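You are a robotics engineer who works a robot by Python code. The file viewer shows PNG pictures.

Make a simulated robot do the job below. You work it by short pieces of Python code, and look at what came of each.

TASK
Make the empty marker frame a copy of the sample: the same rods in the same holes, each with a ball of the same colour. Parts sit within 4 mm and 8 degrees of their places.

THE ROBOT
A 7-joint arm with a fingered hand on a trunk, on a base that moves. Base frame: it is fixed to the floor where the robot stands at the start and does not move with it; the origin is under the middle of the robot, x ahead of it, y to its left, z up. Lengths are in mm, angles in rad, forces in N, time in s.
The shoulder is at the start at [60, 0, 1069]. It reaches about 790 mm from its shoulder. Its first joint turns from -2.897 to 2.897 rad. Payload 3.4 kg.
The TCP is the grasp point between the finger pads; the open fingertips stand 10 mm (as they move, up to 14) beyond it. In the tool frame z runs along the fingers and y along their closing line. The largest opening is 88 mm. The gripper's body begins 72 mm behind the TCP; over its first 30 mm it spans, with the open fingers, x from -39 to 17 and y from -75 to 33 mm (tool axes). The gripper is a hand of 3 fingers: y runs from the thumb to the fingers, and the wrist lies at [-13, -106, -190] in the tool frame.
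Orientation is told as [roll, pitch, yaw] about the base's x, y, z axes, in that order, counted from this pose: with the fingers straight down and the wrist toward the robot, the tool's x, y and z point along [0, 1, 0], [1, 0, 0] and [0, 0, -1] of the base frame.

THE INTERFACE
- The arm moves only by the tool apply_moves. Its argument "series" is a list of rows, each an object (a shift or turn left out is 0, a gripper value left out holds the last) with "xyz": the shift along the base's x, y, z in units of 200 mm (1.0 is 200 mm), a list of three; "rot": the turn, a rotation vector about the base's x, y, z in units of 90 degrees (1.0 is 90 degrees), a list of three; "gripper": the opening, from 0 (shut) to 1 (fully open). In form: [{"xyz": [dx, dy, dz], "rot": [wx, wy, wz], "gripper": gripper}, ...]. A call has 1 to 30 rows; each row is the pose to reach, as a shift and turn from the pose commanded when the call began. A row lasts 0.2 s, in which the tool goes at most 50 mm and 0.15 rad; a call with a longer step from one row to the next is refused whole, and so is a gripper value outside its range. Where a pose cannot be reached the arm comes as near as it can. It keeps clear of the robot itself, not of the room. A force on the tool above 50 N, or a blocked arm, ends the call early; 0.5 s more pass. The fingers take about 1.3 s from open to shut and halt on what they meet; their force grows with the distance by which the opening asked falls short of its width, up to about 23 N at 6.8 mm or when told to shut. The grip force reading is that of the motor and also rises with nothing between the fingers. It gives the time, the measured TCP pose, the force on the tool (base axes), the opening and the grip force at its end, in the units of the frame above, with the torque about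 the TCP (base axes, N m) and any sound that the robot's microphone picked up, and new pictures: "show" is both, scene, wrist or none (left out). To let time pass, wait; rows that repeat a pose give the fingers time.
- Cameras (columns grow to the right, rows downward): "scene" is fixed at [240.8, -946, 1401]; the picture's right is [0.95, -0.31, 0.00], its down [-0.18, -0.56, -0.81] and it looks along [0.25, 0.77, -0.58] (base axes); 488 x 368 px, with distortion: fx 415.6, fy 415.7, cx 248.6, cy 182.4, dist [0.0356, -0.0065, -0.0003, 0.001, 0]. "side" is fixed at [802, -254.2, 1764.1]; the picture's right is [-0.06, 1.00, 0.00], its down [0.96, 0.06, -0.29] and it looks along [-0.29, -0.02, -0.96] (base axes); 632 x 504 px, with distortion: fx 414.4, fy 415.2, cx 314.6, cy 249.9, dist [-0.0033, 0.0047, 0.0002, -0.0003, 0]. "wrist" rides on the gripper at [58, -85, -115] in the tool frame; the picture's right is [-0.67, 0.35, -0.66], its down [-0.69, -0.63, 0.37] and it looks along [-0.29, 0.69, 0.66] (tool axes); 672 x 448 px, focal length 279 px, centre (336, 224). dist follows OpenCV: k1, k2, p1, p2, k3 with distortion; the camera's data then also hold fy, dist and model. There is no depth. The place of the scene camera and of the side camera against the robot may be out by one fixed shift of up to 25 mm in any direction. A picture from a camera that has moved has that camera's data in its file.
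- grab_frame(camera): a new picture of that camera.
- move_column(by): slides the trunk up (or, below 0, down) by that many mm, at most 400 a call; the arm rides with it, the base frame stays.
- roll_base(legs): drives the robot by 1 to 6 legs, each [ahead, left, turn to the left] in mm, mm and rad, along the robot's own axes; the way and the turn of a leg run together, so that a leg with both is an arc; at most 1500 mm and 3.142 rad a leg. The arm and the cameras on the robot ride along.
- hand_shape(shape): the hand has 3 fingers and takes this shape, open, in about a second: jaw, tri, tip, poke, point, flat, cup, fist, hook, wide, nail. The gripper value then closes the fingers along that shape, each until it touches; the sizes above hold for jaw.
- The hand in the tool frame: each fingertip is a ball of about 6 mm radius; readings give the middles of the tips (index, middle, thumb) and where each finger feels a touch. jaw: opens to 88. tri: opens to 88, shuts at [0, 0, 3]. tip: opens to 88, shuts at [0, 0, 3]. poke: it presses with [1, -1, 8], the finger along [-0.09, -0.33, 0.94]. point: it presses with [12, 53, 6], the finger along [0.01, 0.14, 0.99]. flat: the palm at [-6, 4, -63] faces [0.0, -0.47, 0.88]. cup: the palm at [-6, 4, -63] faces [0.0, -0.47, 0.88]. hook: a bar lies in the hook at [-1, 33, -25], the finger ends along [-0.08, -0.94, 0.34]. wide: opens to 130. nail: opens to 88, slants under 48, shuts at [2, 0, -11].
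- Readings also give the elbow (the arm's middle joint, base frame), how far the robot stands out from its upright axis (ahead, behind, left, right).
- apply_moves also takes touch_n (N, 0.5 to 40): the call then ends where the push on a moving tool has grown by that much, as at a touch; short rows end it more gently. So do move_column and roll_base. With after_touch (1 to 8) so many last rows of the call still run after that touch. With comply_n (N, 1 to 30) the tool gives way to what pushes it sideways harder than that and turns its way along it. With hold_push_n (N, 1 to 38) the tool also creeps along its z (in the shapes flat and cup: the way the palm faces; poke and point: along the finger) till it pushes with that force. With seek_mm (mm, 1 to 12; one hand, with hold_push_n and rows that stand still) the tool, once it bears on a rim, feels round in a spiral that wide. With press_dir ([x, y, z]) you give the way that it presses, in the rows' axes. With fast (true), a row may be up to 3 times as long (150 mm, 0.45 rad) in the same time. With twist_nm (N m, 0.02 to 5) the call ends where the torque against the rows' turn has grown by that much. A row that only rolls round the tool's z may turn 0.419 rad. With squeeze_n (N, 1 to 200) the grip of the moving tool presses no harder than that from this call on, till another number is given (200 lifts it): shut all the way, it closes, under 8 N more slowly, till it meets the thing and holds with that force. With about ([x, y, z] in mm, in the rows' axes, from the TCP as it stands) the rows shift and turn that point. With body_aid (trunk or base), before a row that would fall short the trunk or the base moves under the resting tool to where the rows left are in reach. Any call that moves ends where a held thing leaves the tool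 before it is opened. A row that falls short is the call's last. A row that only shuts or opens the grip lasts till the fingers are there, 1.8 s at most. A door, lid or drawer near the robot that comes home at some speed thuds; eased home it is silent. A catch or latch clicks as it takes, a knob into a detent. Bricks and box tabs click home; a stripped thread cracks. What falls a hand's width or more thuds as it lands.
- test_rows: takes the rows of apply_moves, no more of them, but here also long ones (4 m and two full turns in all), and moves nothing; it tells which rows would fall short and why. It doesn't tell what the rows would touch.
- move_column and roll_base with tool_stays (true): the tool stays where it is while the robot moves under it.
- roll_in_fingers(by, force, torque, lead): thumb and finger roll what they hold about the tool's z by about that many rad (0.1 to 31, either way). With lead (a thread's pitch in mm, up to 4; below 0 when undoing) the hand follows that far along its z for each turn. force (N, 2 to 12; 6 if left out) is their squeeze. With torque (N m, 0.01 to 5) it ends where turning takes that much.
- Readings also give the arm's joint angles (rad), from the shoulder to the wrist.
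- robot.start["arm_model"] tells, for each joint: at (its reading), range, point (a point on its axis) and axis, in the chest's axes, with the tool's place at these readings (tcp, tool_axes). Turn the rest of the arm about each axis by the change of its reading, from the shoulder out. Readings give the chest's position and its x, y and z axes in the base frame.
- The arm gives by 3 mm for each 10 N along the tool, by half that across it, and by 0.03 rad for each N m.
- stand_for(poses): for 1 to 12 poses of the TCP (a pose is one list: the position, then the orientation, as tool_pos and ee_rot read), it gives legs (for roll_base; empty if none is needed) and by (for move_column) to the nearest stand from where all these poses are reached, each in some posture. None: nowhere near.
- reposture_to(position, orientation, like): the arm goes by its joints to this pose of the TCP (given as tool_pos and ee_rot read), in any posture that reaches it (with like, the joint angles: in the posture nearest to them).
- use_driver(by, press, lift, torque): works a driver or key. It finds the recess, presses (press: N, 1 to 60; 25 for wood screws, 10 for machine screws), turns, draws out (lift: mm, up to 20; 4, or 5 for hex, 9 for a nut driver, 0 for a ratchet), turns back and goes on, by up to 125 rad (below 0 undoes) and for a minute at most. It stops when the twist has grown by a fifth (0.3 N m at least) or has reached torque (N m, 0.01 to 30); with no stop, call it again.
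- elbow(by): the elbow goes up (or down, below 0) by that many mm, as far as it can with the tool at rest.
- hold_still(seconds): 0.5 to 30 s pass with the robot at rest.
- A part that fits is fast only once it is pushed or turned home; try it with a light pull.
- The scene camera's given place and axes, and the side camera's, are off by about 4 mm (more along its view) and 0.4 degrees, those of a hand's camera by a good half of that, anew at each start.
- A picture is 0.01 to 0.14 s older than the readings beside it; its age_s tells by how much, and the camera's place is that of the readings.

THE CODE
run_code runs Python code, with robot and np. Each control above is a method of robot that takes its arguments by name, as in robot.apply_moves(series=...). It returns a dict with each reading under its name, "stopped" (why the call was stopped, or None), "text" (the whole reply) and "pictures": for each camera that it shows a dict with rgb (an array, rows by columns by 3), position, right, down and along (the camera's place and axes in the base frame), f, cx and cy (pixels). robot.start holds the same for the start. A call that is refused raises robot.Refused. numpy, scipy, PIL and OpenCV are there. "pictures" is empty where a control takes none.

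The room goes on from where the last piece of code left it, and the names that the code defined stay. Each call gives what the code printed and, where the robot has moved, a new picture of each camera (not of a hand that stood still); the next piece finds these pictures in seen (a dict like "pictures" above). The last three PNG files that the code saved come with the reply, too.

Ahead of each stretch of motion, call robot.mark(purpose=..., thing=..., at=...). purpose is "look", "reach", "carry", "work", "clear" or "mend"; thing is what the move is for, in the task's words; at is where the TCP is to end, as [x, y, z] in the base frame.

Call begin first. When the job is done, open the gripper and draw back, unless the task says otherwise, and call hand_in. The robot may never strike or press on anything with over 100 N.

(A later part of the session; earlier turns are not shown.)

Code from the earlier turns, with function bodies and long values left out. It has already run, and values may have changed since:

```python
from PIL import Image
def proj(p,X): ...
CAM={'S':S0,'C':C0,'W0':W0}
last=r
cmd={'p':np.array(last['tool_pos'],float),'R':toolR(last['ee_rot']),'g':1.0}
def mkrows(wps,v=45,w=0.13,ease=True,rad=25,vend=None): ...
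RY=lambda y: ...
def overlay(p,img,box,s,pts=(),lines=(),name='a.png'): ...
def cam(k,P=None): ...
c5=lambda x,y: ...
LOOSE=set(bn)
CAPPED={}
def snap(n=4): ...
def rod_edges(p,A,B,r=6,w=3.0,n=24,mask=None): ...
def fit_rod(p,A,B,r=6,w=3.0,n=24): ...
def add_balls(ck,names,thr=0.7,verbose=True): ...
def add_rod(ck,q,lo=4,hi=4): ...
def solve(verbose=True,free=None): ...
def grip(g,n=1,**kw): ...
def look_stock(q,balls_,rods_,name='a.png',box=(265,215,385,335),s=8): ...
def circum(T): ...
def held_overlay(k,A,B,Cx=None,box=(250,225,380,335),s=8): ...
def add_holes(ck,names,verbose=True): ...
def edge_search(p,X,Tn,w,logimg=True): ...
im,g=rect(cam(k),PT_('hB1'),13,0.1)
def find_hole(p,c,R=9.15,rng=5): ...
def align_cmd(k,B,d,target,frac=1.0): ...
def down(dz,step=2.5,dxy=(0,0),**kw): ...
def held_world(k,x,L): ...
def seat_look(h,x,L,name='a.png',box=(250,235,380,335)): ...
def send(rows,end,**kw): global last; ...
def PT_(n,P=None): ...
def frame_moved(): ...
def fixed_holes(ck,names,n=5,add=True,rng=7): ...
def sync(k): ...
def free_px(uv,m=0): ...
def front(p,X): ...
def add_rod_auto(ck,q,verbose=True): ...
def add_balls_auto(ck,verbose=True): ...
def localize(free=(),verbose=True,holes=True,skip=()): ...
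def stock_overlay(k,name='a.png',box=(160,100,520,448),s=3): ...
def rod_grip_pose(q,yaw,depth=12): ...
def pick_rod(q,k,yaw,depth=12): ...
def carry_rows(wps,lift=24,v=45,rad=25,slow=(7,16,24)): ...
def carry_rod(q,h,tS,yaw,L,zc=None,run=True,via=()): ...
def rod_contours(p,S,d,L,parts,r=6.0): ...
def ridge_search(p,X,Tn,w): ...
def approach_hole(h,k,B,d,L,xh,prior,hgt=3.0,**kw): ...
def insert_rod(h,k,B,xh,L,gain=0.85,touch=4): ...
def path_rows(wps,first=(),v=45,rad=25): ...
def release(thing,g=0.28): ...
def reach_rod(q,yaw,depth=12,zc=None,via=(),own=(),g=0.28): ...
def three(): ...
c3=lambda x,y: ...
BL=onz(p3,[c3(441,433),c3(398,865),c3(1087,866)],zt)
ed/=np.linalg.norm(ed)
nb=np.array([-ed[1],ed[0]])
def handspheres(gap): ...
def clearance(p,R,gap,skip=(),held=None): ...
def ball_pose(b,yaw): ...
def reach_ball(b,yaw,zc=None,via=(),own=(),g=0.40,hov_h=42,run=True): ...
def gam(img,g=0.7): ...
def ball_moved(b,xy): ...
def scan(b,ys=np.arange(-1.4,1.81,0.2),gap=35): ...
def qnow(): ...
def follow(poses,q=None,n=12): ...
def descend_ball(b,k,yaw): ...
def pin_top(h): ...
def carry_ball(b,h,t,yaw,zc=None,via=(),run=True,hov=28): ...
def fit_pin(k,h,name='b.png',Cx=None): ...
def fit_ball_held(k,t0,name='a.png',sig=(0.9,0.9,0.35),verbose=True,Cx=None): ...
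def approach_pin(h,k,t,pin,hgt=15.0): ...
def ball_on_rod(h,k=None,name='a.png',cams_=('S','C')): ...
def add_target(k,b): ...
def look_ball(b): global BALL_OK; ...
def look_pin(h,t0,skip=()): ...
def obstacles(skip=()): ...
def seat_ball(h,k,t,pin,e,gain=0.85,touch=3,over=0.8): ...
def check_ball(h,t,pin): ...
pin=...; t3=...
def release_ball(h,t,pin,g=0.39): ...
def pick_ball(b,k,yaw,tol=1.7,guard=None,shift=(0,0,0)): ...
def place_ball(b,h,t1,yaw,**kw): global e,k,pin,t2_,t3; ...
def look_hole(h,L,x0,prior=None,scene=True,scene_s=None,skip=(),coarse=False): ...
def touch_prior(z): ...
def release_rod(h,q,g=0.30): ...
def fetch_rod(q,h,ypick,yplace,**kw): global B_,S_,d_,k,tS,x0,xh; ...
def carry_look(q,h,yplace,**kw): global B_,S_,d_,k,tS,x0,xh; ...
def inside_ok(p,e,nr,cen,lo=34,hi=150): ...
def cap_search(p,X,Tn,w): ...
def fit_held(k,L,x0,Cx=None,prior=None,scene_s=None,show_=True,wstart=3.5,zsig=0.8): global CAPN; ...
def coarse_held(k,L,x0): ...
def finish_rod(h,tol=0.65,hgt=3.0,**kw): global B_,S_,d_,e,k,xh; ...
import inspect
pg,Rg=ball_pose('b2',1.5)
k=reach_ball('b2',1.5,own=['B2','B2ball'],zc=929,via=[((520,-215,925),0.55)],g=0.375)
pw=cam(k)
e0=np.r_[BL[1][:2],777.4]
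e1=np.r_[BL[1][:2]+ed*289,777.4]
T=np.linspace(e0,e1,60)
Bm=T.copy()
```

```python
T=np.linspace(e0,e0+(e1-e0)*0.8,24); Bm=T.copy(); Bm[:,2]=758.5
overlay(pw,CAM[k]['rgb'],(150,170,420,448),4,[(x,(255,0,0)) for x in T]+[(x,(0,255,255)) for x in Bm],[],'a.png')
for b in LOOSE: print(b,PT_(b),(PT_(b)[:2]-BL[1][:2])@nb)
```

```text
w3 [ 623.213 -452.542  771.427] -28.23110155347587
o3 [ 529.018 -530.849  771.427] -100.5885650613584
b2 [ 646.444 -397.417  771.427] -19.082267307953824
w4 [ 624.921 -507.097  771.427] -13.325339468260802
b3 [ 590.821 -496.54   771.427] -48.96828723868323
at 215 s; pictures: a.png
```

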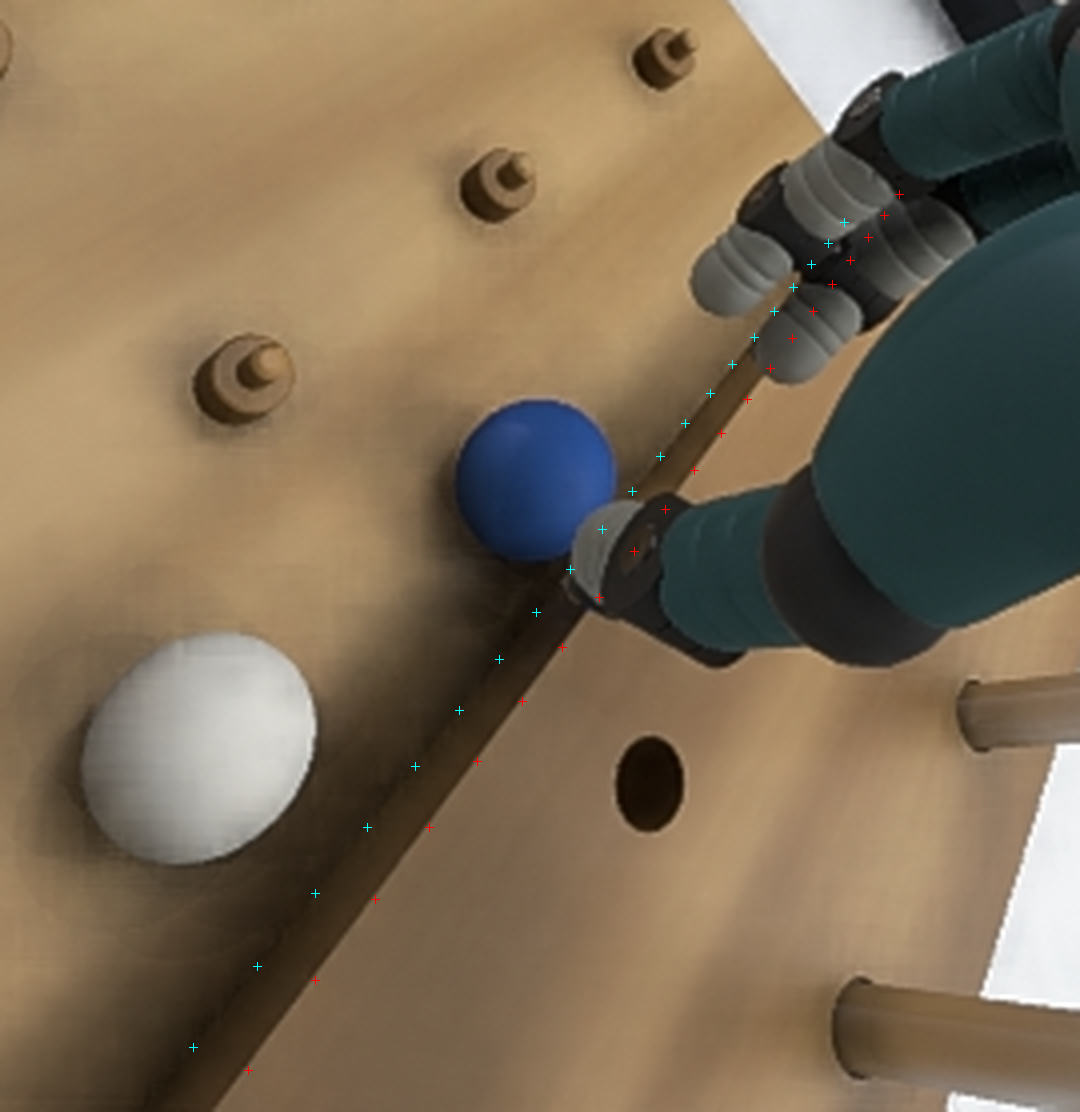

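```python
k,t1,ok=pick_ball('b2',k,1.5,guard=4); print(t1,ok,last['joint angles'])
for yaw in (1.5,1.3,0.2,0.0,-0.3):
    R=RY(yaw); hv=pin_top('D3')+[0,0,28]-R@t1; print(yaw,clearance(hv-[0,0,25],R,35,['b2','D3'])[:2])
    follow([(cmd['p']+[0,0,75],cmd['R']),(hv+[0,0,22],R),(hv-[0,0,25],R)],n=25)
```

```text
stopped: None | clock: 217.1 | tool_pos: [645.4, -397.2, 774.0] | ee_rot: [-0.003, -0.002, 1.499] | ft_force: [-0.8, 0.4, -0.2] | ft_torque: [0.01, 0.03, 0.01] | finger_gap: 32.1 | grasp_force: 0.1 | fingertips: [[5.2, 23.1, 3.0], [-10.0, 21.8, 3.2], [-0.4, -23.3, 2.7]]
rms 0.681
W93 off [-0.1   0.09  0.23] [ 0.001 -0.003 -0.004] d [ 0.757 -0.503 -0.366]
ball in hand [-0.522  0.448  2.819 12.938 12.88 ]
ball in tool [-0.522  0.448  2.819]
stopped: None | clock: 218.3 | tool_pos: [643.8, -398.0, 773.3] | ee_rot: [-0.003, -0.002, 1.499] | ft_force: [-0.1, -0.1, 0.6] | ft_torque: [0.01, 0.0, 0.01] | finger_gap: 21.3 | grasp_force: 3.8 | fingertips: [[5.5, 18.3, 3.1], [-9.1, 17.1, 4.7], [0.3, -15.4, 1.8]]
[[4.6, 14.8, 4.0], [-7.5, 12.9, 3.3], [0.1, -11.9, 3.5]]
rms 0.766
W94 off [-0.6  -0.43 -0.52] [ 0.002 -0.003 -0.005] d [ 1.512 -0.497  0.012]
ball in hand [-0.794  2.468  2.723 13.028 12.88 ]
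[-0.794  2.468  2.723] True [0.691, 1.532, 1.14, 1.089, -0.63, 1.031, -1.466]
1.5 [(55.8, 'E2ball'), (66.7, 'E2')]
[ 646. -398.  849.] [ 0.74  1.38  1.2   1.18 -0.59  1.11 -1.37] err 0.0 min|q6| 1.03
[ 444. -179.  918.] [ 0.71  0.82  1.37  2.13 -0.53  0.48 -0.65] err 0.0 min|q6| 0.48
[ 444. -179.  871.] [ 0.6   0.87  1.2   2.13 -0.6   0.36 -0.66] err 0.0 min|q6| 0.36
1.3 [(51.9, 'E2ball'), (63.1, 'E2')]
[ 646. -398.  849.] [ 0.74  1.38  1.2   1.18 -0.59  1.11 -1.37] err 0.0 min|q6| 1.03
[ 443. -179.  918.] [ 0.7   0.65  1.33  2.21 -0.48  0.32 -0.46] err 0.0 min|q6| 0.32
[ 443. -179.  871.] [ 0.54  0.69  1.11  2.22 -0.54  0.18 -0.45] err 0.0 min|q6| 0.18
0.2 [(48.9, 'E2ball'), (60.2, 'E2')]
[ 646. -398.  849.] [ 0.74  1.38  1.2   1.18 -0.59  1.11 -1.37] err 0.0 min|q6| 1.03
[ 442. -177.  918.] [-2.05  0.42 -1.29  2.3   0.04  0.19  0.66] err 0.0 min|q6| 0.0
[ 442. -177.  871.] [-1.81  0.52 -1.02  2.31  0.1   0.04  0.67] err 0.0 min|q6| 0.04
0.0 [(52.1, 'E2ball'), (63.2, 'E2')]
[ 646. -398.  849.] [ 0.74  1.38  1.2   1.18 -0.59  1.11 -1.37] err 0.0 min|q6| 1.03
[ 442. -176.  918.] [-2.11  0.6  -1.34  2.24  0.22  0.33  0.75] err 0.0 min|q6| 0.0
[ 442. -176.  871.] [-1.95  0.67 -1.13  2.25  0.29  0.19  0.76] err 0.0 min|q6| 0.19
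-0.3 [(58.2, 'E2ball'), (69.0, 'E2')]
[ 646. -398.  849.] [ 0.74  1.38  1.2   1.18 -0.59  1.11 -1.37] err 0.0 min|q6| 1.03
[ 443. -175.  918.] [-2.12  0.82 -1.37  2.13  0.36  0.57  0.97] err 0.0 min|q6| 0.01
[ 443. -175.  871.] [-2.02  0.89 -1.21  2.14  0.42  0.46  0.99] err 0.0 min|q6| 0.46
at 218 s; pictures: scene, wrist, side, b.png, c.png
```

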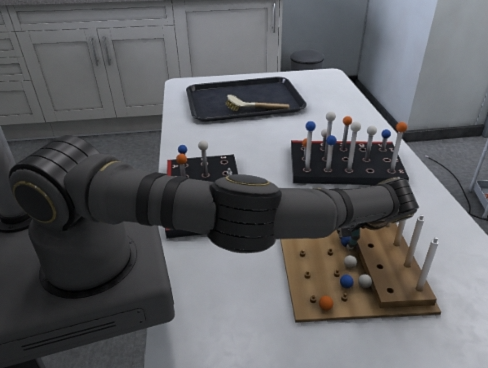

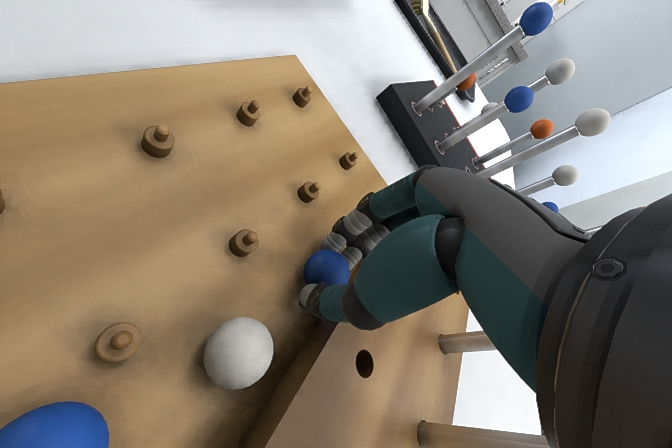

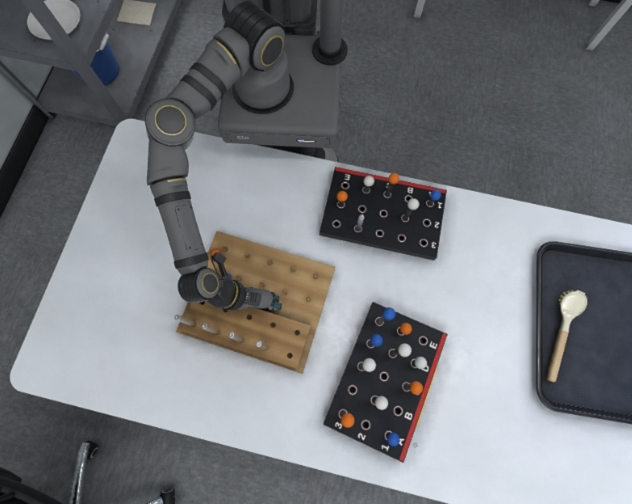

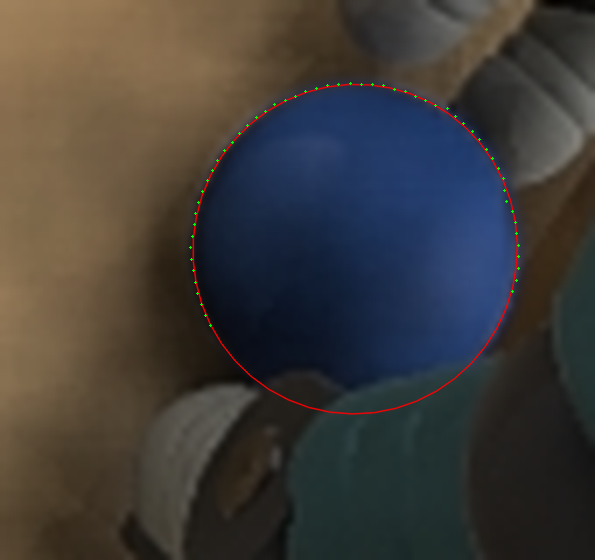

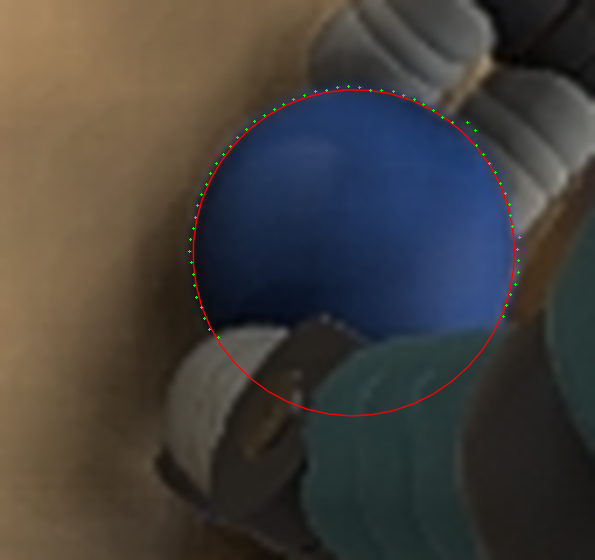

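```python
sync(k); ok=place_ball('b2','D3',t1,1.5); print(ok,last['joint angles'])
```

```text
12 [(7.6, 'block'), (13.0, 'D3'), (19.5, 'w3'), (24.6, 'p6')] [(13.0, 'D3'), (32.2, 'f4'), (40.1, 'f3'), (50.0, 'f5')] every row is in reach
stopped: None | clock: 221.2 | tool_pos: [443.3, -177.4, 896.6] | ee_rot: [0.002, 0.003, 1.503] | ft_force: [-0.2, -0.5, -0.2] | ft_torque: [0.01, -0.02, -0.01] | finger_gap: 19.1 | grasp_force: 3.0 | fingertips: [[5.5, 18.3, 3.1], [-9.8, 15.4, 4.2], [0.2, -16.0, 2.6]]
[[3.2, 13.9, 3.5], [-7.6, 13.2, 3.6], [-0.4, -10.8, 4.4]]
rms 0.586
ball in hand [-1.016  2.232  2.722 12.954 12.88 ]
pin offset [0.618 0.936 0.686 0.191]
W95 n 10 ball - pin [-1.07  -0.363 28.948] off [-0.653  0.898  0.951] [-0.001  0.002  0.002]
stopped: None | clock: 222.6 | tool_pos: [443.0, -176.9, 882.1] | ee_rot: [0.003, 0.0, 1.504] | ft_force: [0.0, 0.0, -0.1] | ft_torque: [0.03, -0.02, 0.0] | finger_gap: 19.1 | grasp_force: 3.6 | fingertips: [[5.5, 18.3, 3.1], [-9.8, 15.4, 4.2], [0.2, -16.0, 2.6]]
rms 0.65
ball in hand [-1.017  2.129  2.718 12.991 12.88 ]
W96 ball - pin [ 0.904  0.093 14.56 ] off [ 0.913  0.194 -0.445]
stopped: None | clock: 224.7 | tool_pos: [441.7, -178.1, 871.1] | ee_rot: [0.003, 0.0, 1.504] | ft_force: [-0.5, -0.2, 1.7] | ft_torque: [0.03, 0.01, 0.0] | finger_gap: 19.1 | grasp_force: 3.6 | fingertips: [[5.5, 18.3, 3.1], [-10.1, 14.9, 3.1], [0.2, -16.0, 2.6]]
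[[2.7, 14.8, 3.9], [-7.3, 13.5, 4.1], [-0.4, -11.6, 2.7]]
rms 0.693
ball in hand [-1.081  2.242  2.418 12.959 12.998]
W97 ball - pin [-0.098 -0.405  2.792] (seated: 0,0,2.9) off [-0.307 -0.529  0.389]
True [0.607, 0.906, 1.204, 2.121, -0.649, 0.377, -0.632]
at 225 s; pictures: scene, wrist, side, c.png, b.png, a.png
```

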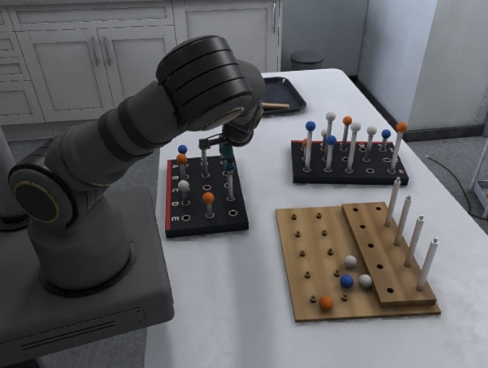

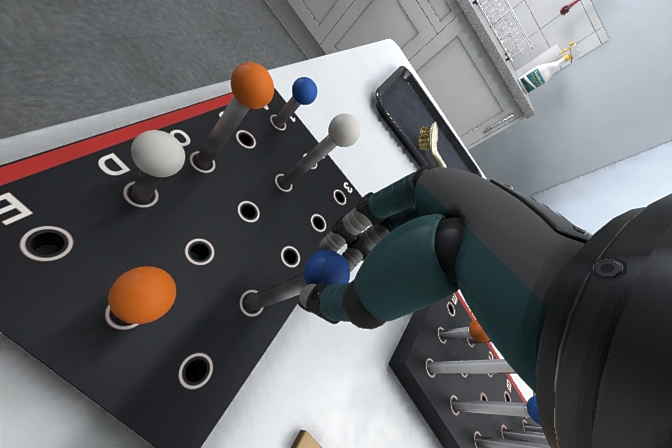

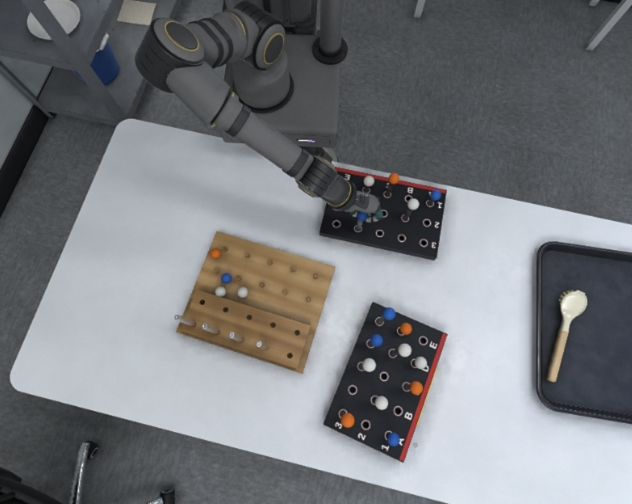

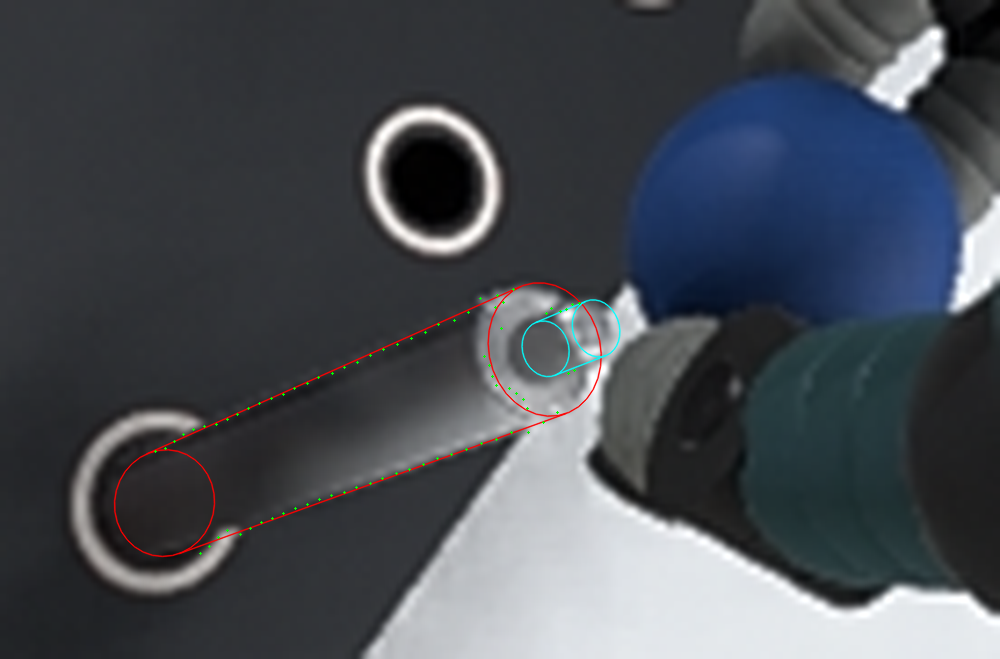

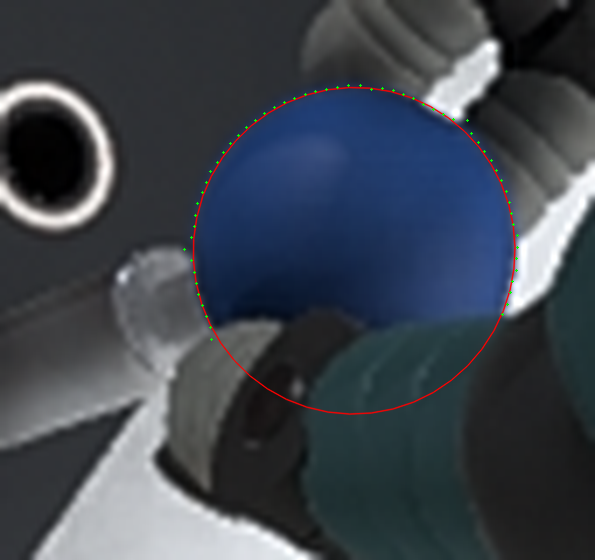

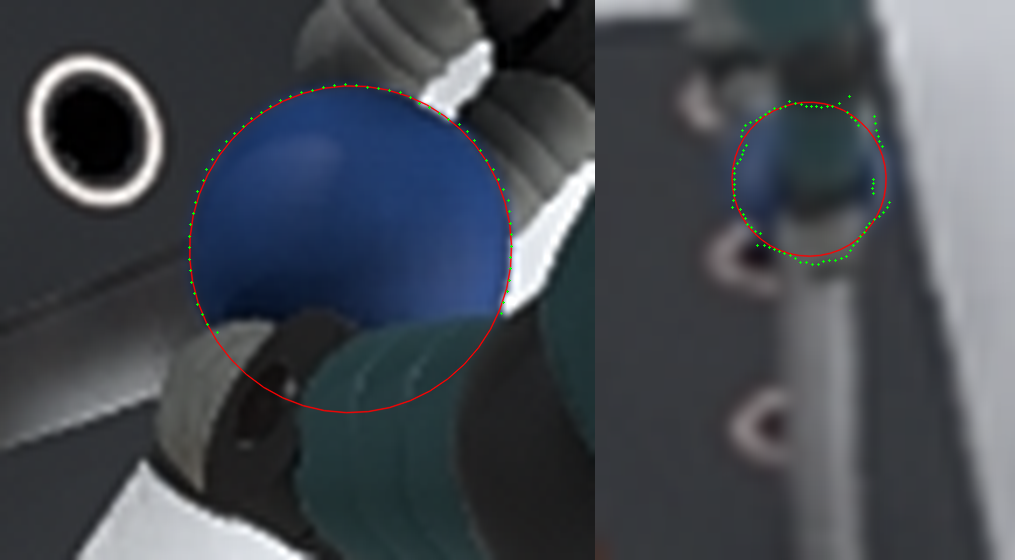

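```python
CAPPED['D3']='b2'; k=release_ball('D3',t3,pin)
for o in obstacles(()):
    if o[0][0]=='s': print(o[0],o[1],o[2],o[3])
for y in np.arange(-0.8,0.81,0.2):
    p,R=rod_grip_pose('f2',y,12); print(round(y,2),p,clearance(p,R,26,['f2'])[:2])
for yaw,via in [(-0.3,[]),(0.0,[]),(0.4,[])]:
    pg,Rg=rod_grip_pose('f2',yaw,12); print(yaw)
    follow([(np.r_[cmd['p'][:2],940],cmd['R'])]+via+[(pg+[0,0,55],Rg),(pg,Rg)],n=30)
```

```text
stopped: None | clock: 225.8 | tool_pos: [441.7, -178.2, 870.7] | ee_rot: [0.003, 0.0, 1.504] | ft_force: [-0.2, -0.5, -0.4] | ft_torque: [-0.04, 0.03, 0.0] | finger_gap: 32.2 | grasp_force: 0.0 | fingertips: [[5.3, 22.8, 3.0], [-9.0, 23.2, 3.9], [-0.6, -24.3, 3.0]]
rms 0.695
ball in hand [-1.277  2.602  2.586 13.029 12.88 ]
ball over hole [ 0.718  0.871 50.215]
sE3 [ 675.529 -119.889  778.   ] [ 675.529 -119.889  908.822] 12.5
sE2 [694.998 -68.408 778.   ] [694.998 -68.408 828.911] 12.5
sD3 [ 727.94 -139.71  778.  ] [ 727.94  -139.71   868.866] 12.5
sD2 [747.409 -88.229 778.   ] [747.409 -88.229 908.822] 12.5
sD1 [766.878 -36.749 778.   ] [766.878 -36.749 828.911] 12.5
sC3 [ 780.352 -159.531  778.   ] [ 780.352 -159.531  908.822] 12.5
sC1 [819.29  -56.569 778.   ] [819.29  -56.569 868.866] 12.5
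sB2 [ 852.232 -127.871  778.   ] [ 852.232 -127.871  868.866] 12.5
sA3 [ 885.174 -199.173  778.   ] [ 885.174 -199.173  908.822] 12.5
sA1 [924.112 -96.211 778.   ] [924.112 -96.211 828.911] 12.5
-0.8 [ 750.974 -384.137  890.354] [(26.5, 'f3'), (79.3, 'f4')]
-0.6 [ 750.812 -384.236  890.354] [(33.8, 'f3'), (86.6, 'f4')]
-0.4 [ 750.674 -384.365  890.354] [(39.1, 'f3'), (94.6, 'f4')]
-0.2 [ 750.563 -384.519  890.354] [(43.1, 'f3'), (101.3, 'f4')]
-0.0 [ 750.486 -384.692  890.354] [(45.5, 'f3'), (102.2, 'f4')]
0.2 [ 750.444 -384.876  890.354] [(40.3, 'f3'), (95.6, 'f4')]
0.4 [ 750.44  -385.066  890.354] [(35.2, 'f3'), (89.9, 'f4')]
0.6 [ 750.474 -385.252  890.354] [(30.2, 'f3'), (85.2, 'f4')]
0.8 [ 750.544 -385.428  890.354] [(25.8, 'f3'), (82.1, 'f4')]
-0.3
[ 444. -178.  940.] [ 0.76  0.83  1.45  2.1  -0.54  0.55 -0.62] err 0.0 min|q6| 0.38
[ 751. -384.  945.] [ 0.    0.8   0.22  1.19 -0.68  0.65  0.85] err 0.0 min|q6| 0.32
[ 751. -384.  890.] [-0.03  0.89  0.15  1.22 -0.74  0.54  0.95] err 0.0 min|q6| 0.54
0.0
[ 444. -178.  940.] [ 0.76  0.83  1.45  2.1  -0.54  0.55 -0.62] err 0.0 min|q6| 0.38
[ 750. -385.  945.] [ 0.21  0.82  0.45  1.23 -0.64  0.56  0.45] err 0.0 min|q6| 0.39
[ 750. -385.  890.] [ 0.17  0.9   0.38  1.26 -0.69  0.44  0.52] err 0.0 min|q6| 0.44
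0.4
[ 444. -178.  940.] [ 0.76  0.83  1.45  2.1  -0.54  0.55 -0.62] err 0.0 min|q6| 0.38
[ 750. -385.  945.] [ 0.46  0.98  0.83  1.13 -0.6   0.65 -0.15] err 0.0 min|q6| 0.53
[ 750. -385.  890.] [ 0.44  1.06  0.77  1.16 -0.63  0.54 -0.13] err 0.0 min|q6| 0.54
at 226 s; pictures: scene, wrist, side, a.png
```

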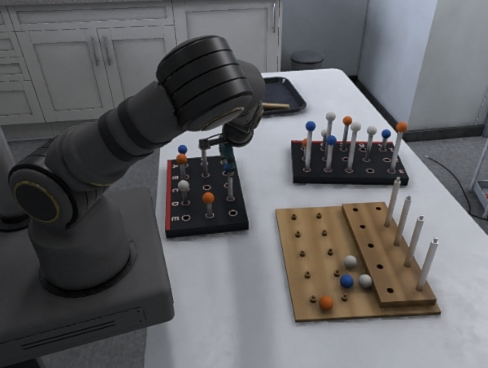

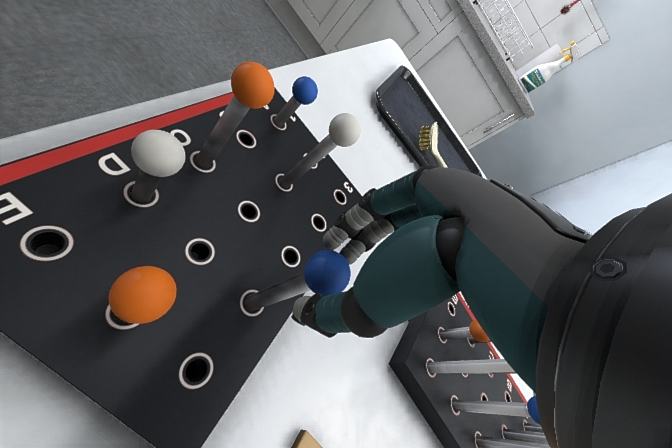

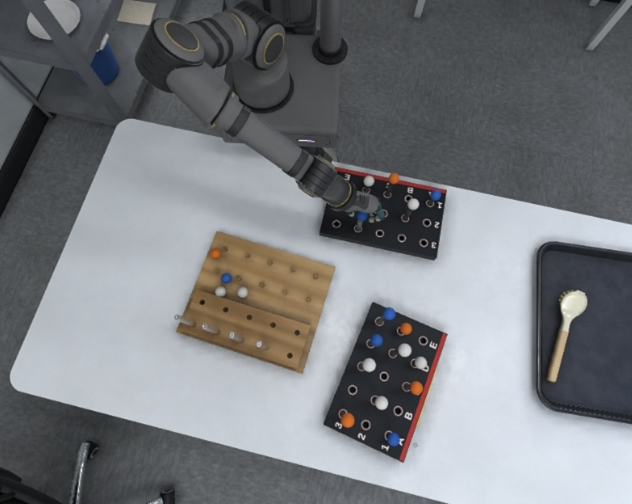

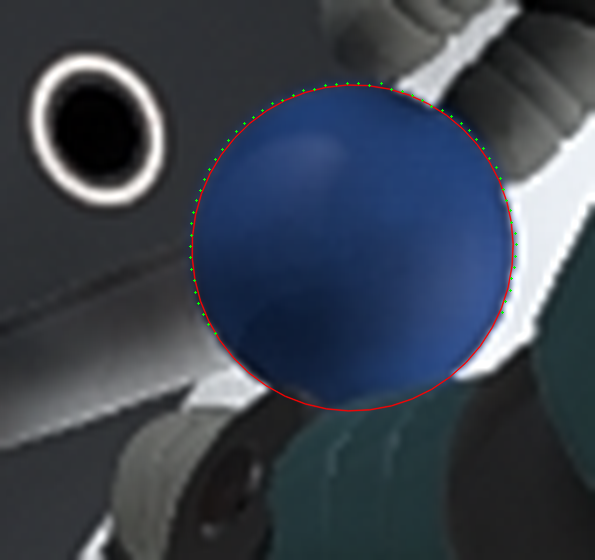

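```python
k=reach_rod('f2',-0.2,own=['D3','D3ball'],zc=945); print(last['joint angles'])
```

```text
17 [(11.0, 'f2'), (44.6, 'f3'), (58.5, 'E2ball'), (69.7, 'E2')] [(6.4, 'D3ball'), (18.8, 'D3'), (69.3, 'E2ball'), (81.2, 'E2')] every row is in reach
stopped: None | clock: 229.8 | tool_pos: [749.3, -383.6, 916.3] | ee_rot: [-0.007, 0.001, -0.199] | ft_force: [0.7, -0.4, -1.2] | ft_torque: [0.0, -0.02, 0.03] | finger_gap: 24.6 | grasp_force: 0.0 | fingertips: [[4.8, 18.8, 3.5], [-9.2, 18.8, 3.2], [1.0, -19.0, 3.3]]
f2 [-0.6 -0.7 -0. ] [19, 22] True | f5 [-0.1 -0.4 -0.1] [22, 22] True | f3 [-0.4 -0.5 -0. ] [19, 22] True | f4 [-0.3 -0.4 -0. ] [20, 23] True | W99 []
rms 0.379
W99 off [-1.14  0.98 -1.64] [-0.006  0.002 -0.001] d [-0.205 -0.399 -0.001]
rod in tool [-0.9    2.232 17.365]
[0.03, 0.836, 0.229, 1.227, -0.682, 0.552, 0.764]
at 230 s; pictures: scene, wrist, side, b.png
```

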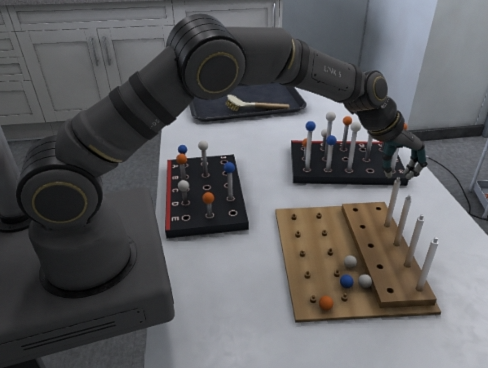

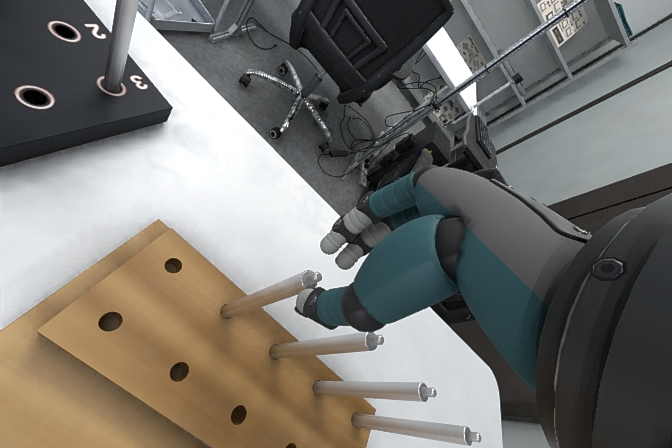

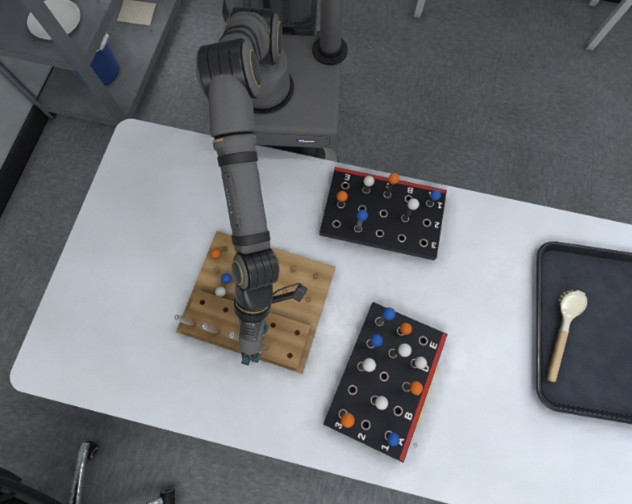

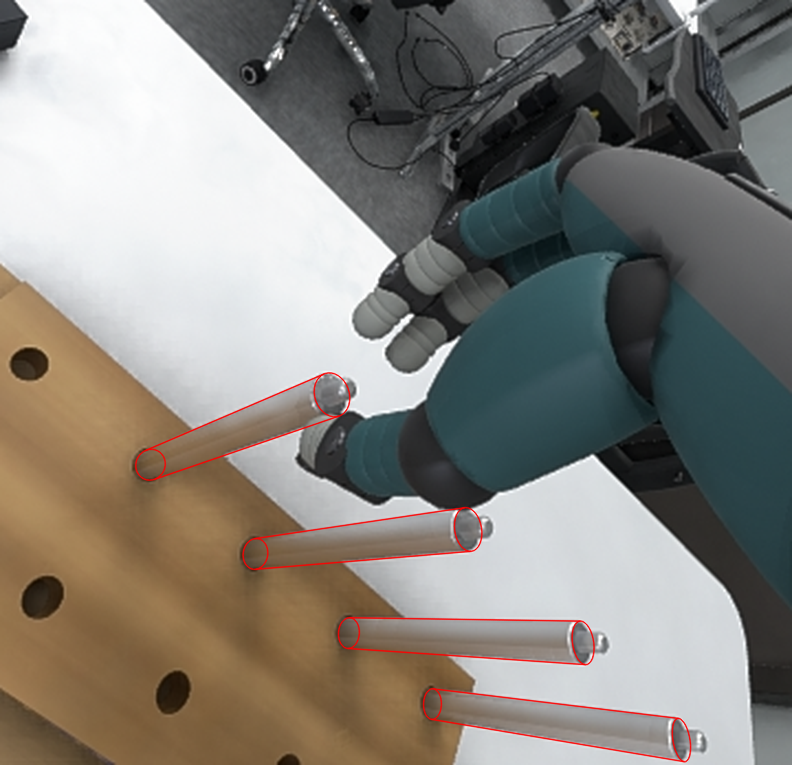

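```python
ok=fetch_rod('f2','A3',-0.2,-0.2); print(ok)
```

```text
stopped: None | clock: 232.3 | tool_pos: [750.7, -385.3, 892.1] | ee_rot: [0.0, -0.001, -0.2] | ft_force: [0.1, 0.2, -0.8] | ft_torque: [0.01, -0.01, 0.0] | finger_gap: 3.6 | grasp_force: 5.0 | fingertips: [[4.5, 9.6, 3.4], [-9.2, 8.3, 4.3], [-0.1, -7.7, 2.7]]
touch [[3.1, 6.4, 4.1], [-5.1, 6.0, 2.9], [-1.4, -3.9, 3.0]]
rms 0.683
W100 off [ 0.71 -0.2   1.93] [ 0.001 -0.001 -0.001] d [ 0.209 -0.329 -0.001]
rod in tool [-0.237  0.174 -7.065]
17 [(40.4, 'f3'), (59.6, 'p5'), (60.0, 'B2ball'), (66.5, 'B2')] every row is in reach
stopped: None | clock: 236.7 | tool_pos: [470.5, -10.9, 924.6] | ee_rot: [0.004, -0.003, -0.192] | ft_force: [1.2, -0.9, -1.0] | ft_torque: [-0.03, -0.02, -0.01] | finger_gap: 2.5 | grasp_force: 7.3 | fingertips: [[4.2, 9.2, 4.3], [-9.2, 8.3, 4.3], [-1.1, -8.0, 3.4]]
[[3.2, 6.9, 2.7], [-5.5, 5.7, 2.7], [-1.6, -4.2, 2.8]] [-0.937, 0.731, 0.22, 1.389, -0.927, 1.04, 1.784]
rms 0.655
coarse [ 0.048  3.521 -7.065 -0.004 -0.049]
held [-0.663  3.41  -6.78   0.006 -0.046] bottom in tool [  0.209  -2.906 131.072] inl 0.94 cap pts 16
W101 n 13 bottom - hole [-4.759  2.266 15.794] dir [-0.039  0.02  -0.999] off [0.387 0.144 1.937] [ 0.005 -0.004  0.006]
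True
at 237 s; pictures: scene, wrist, side, b.png, a.png
```

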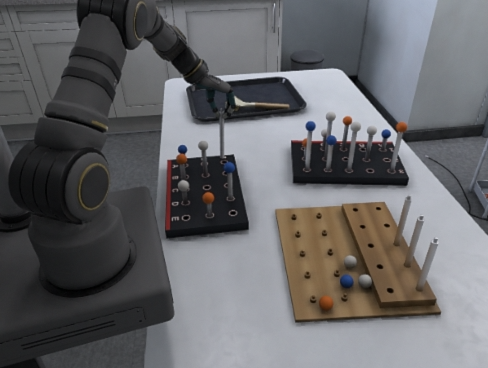

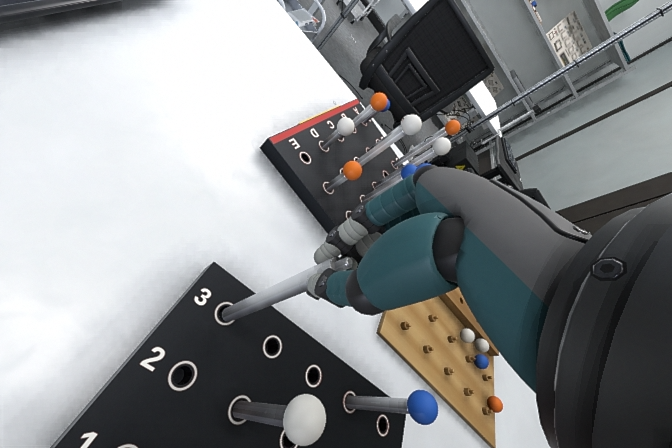

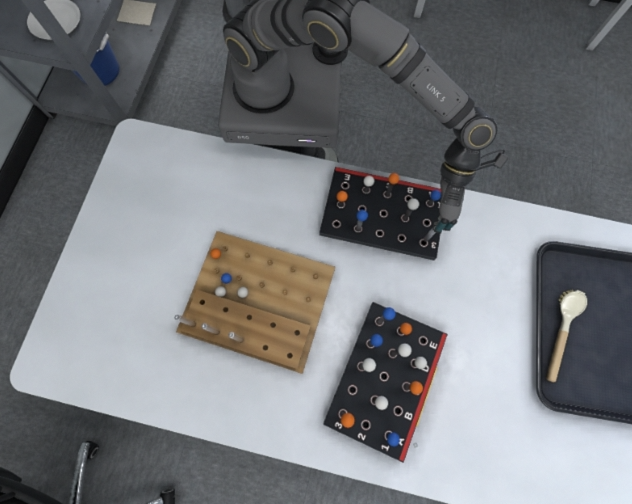

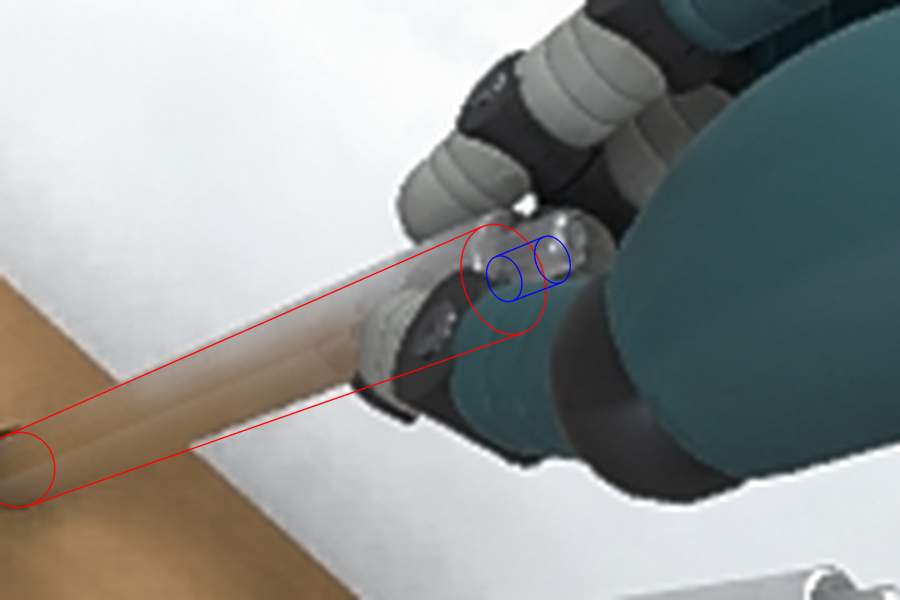

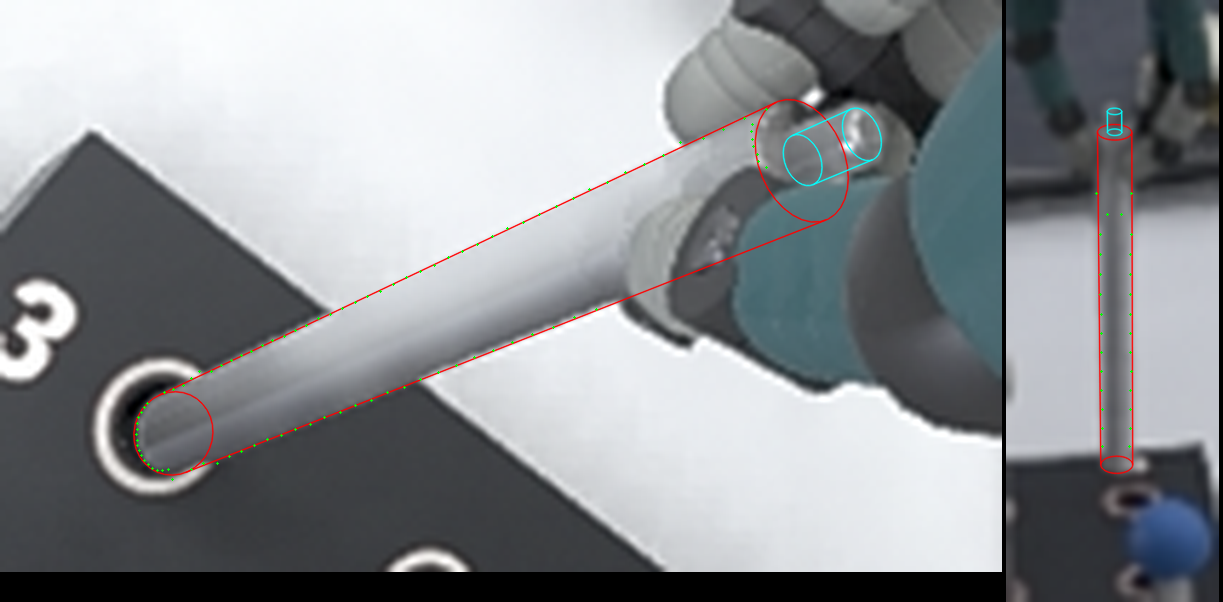

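```python
ok=finish_rod('A3'); print(ok)
```

```text
stopped: None | clock: 237.9 | tool_pos: [470.0, -11.1, 910.4] | ee_rot: [-0.005, -0.044, -0.191] | ft_force: [0.5, 0.1, -0.7] | ft_torque: [0.02, -0.04, -0.01] | finger_gap: 2.5 | grasp_force: 7.0 | fingertips: [[4.2, 9.2, 4.3], [-9.2, 8.3, 4.3], [-1.1, -8.0, 3.4]]
rms 0.632
held [-0.713  3.451 -6.78   0.009 -0.05 ] bottom in tool [  0.566  -3.424 131.042] inl 0.95 cap pts 18
W102 n 11 bottom - hole [-0.52  -0.233  2.139] dir [-0.005  0.006 -1.   ] off [ 0.105 -0.952 -0.86 ] [0.002 0.001 0.001]
stopped: None | clock: 240.1 | tool_pos: [471.7, -11.1, 890.0] | ee_rot: [-0.005, -0.048, -0.193] | ft_force: [0.3, -0.4, 0.6] | ft_torque: [0.02, 0.02, 0.02] | finger_gap: 2.5 | grasp_force: 6.8 | fingertips: [[4.2, 9.2, 4.3], [-8.8, 5.7, 3.0], [1.3, -7.8, 2.7]]
[[2.9, 7.0, 1.7], [-5.8, 5.0, 3.6], [0.3, -4.7, 3.5]]
rms 0.682
W103 shoulder [  0.756  -1.233 119.334] bottom [  0.492  -0.588 -18.664] off [ 0.188 -0.413  0.528]
True
at 240 s; pictures: scene, wrist, side, b.png, a.png
```

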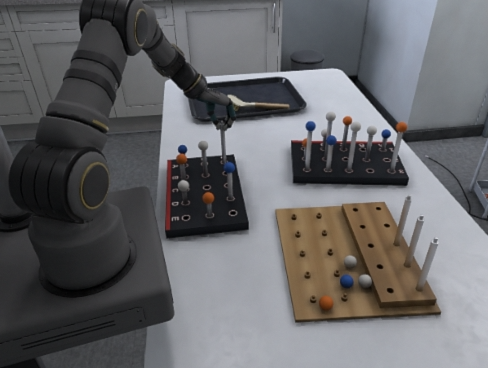

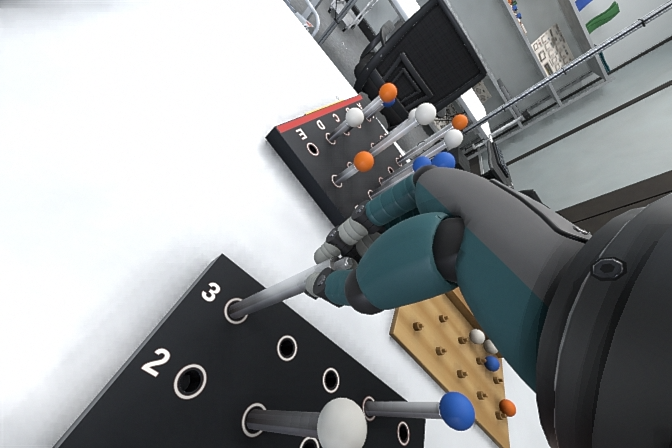

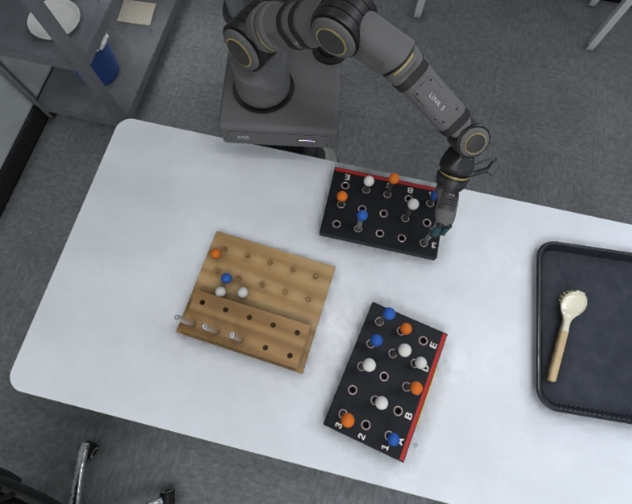

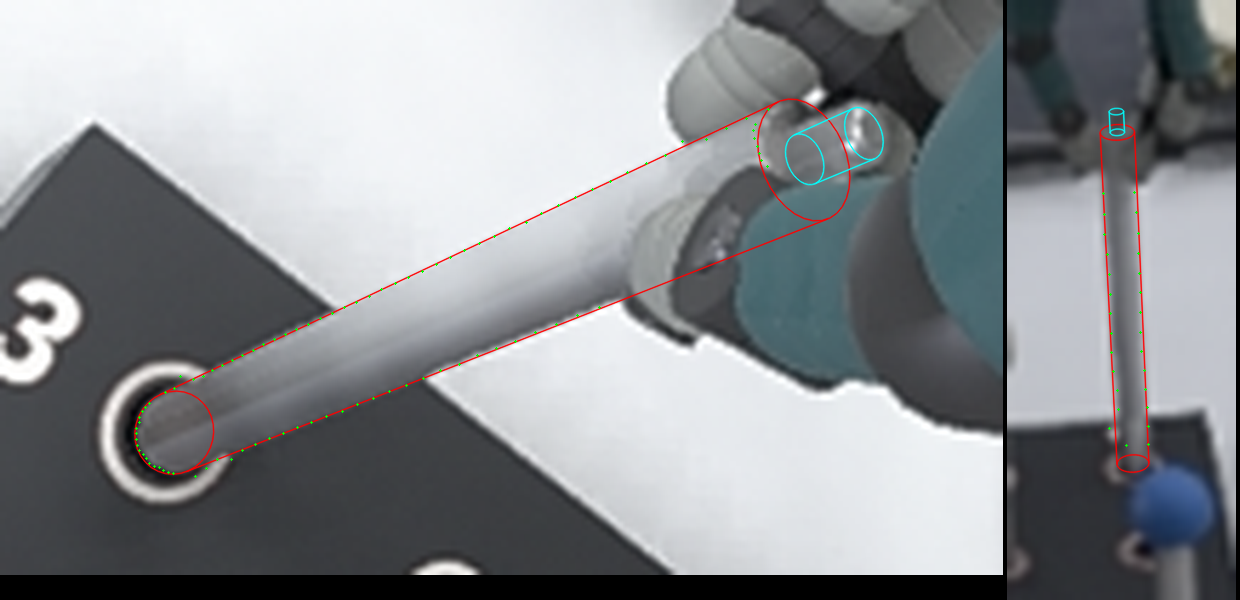

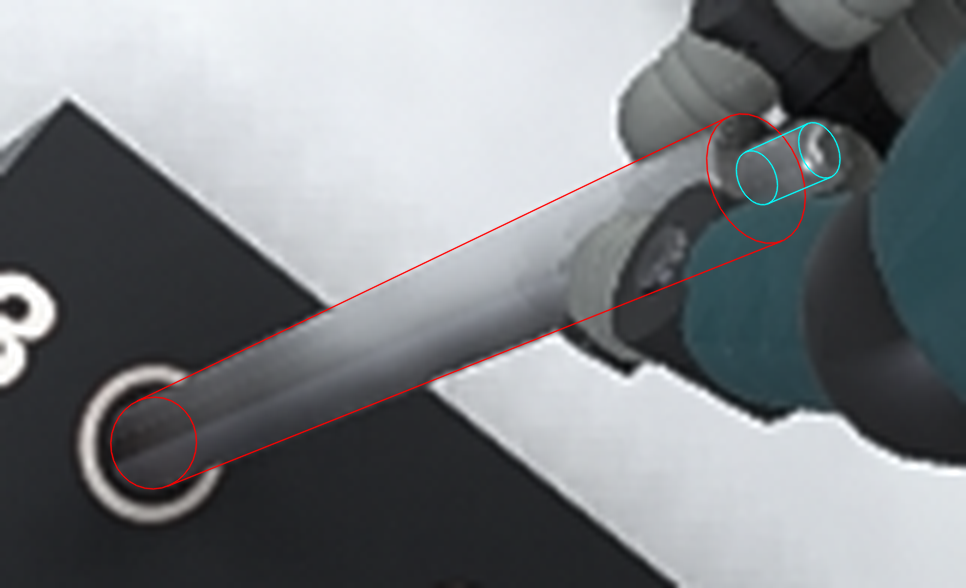

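```python
ok=release_rod('A3','f2')
if ok: k=reach_rod('f3',-0.2,own=['A3'],zc=950); print(last['joint angles'])
```

```text
stopped: None | clock: 241.5 | tool_pos: [471.6, -11.2, 890.0] | ee_rot: [-0.007, -0.048, -0.194] | ft_force: [0.1, -0.1, -0.7] | ft_torque: [-0.02, -0.02, 0.01] | finger_gap: 28.8 | grasp_force: 0.1 | fingertips: [[5.0, 19.5, 3.3], [-8.8, 19.4, 3.3], [0.4, -19.9, 2.5]]
rms 0.602
free True rod in tool [ 0.415  2.546 -7.597]
15 [(11.0, 'f3'), (44.5, 'f4'), (49.5, 'B2ball'), (58.9, 'B2')] [(4.2, 'A3'), (50.9, 'B2ball'), (61.4, 'B2'), (101.1, 'A1ball')] every row is in reach
stopped: None | clock: 245.7 | tool_pos: [734.8, -442.7, 917.9] | ee_rot: [0.0, 0.003, -0.202] | ft_force: [-0.7, -0.7, 0.2] | ft_torque: [-0.03, 0.03, 0.02] | finger_gap: 25.0 | grasp_force: 0.0 | fingertips: [[5.5, 19.0, 3.0], [-9.1, 18.6, 2.9], [0.4, -19.9, 2.5]]
f5 [ 0.9  1.4 -0.1] [19, 23] True | f3 [ 0.7  1.  -0. ] [18, 20] True | f4 [ 1.3  1.  -0.1] [13, 15] True | W105 []
rms 0.381
W105 off [-0.52  0.45  0.48] [-0.     0.003 -0.003] d [ 0.749  0.168 -0.001]
rod in tool [-0.619  1.575 19.475]
[0.157, 0.768, 0.225, 1.346, -0.592, 0.461, 0.616]
at 246 s; pictures: scene, wrist, side, c.png, b.png
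```

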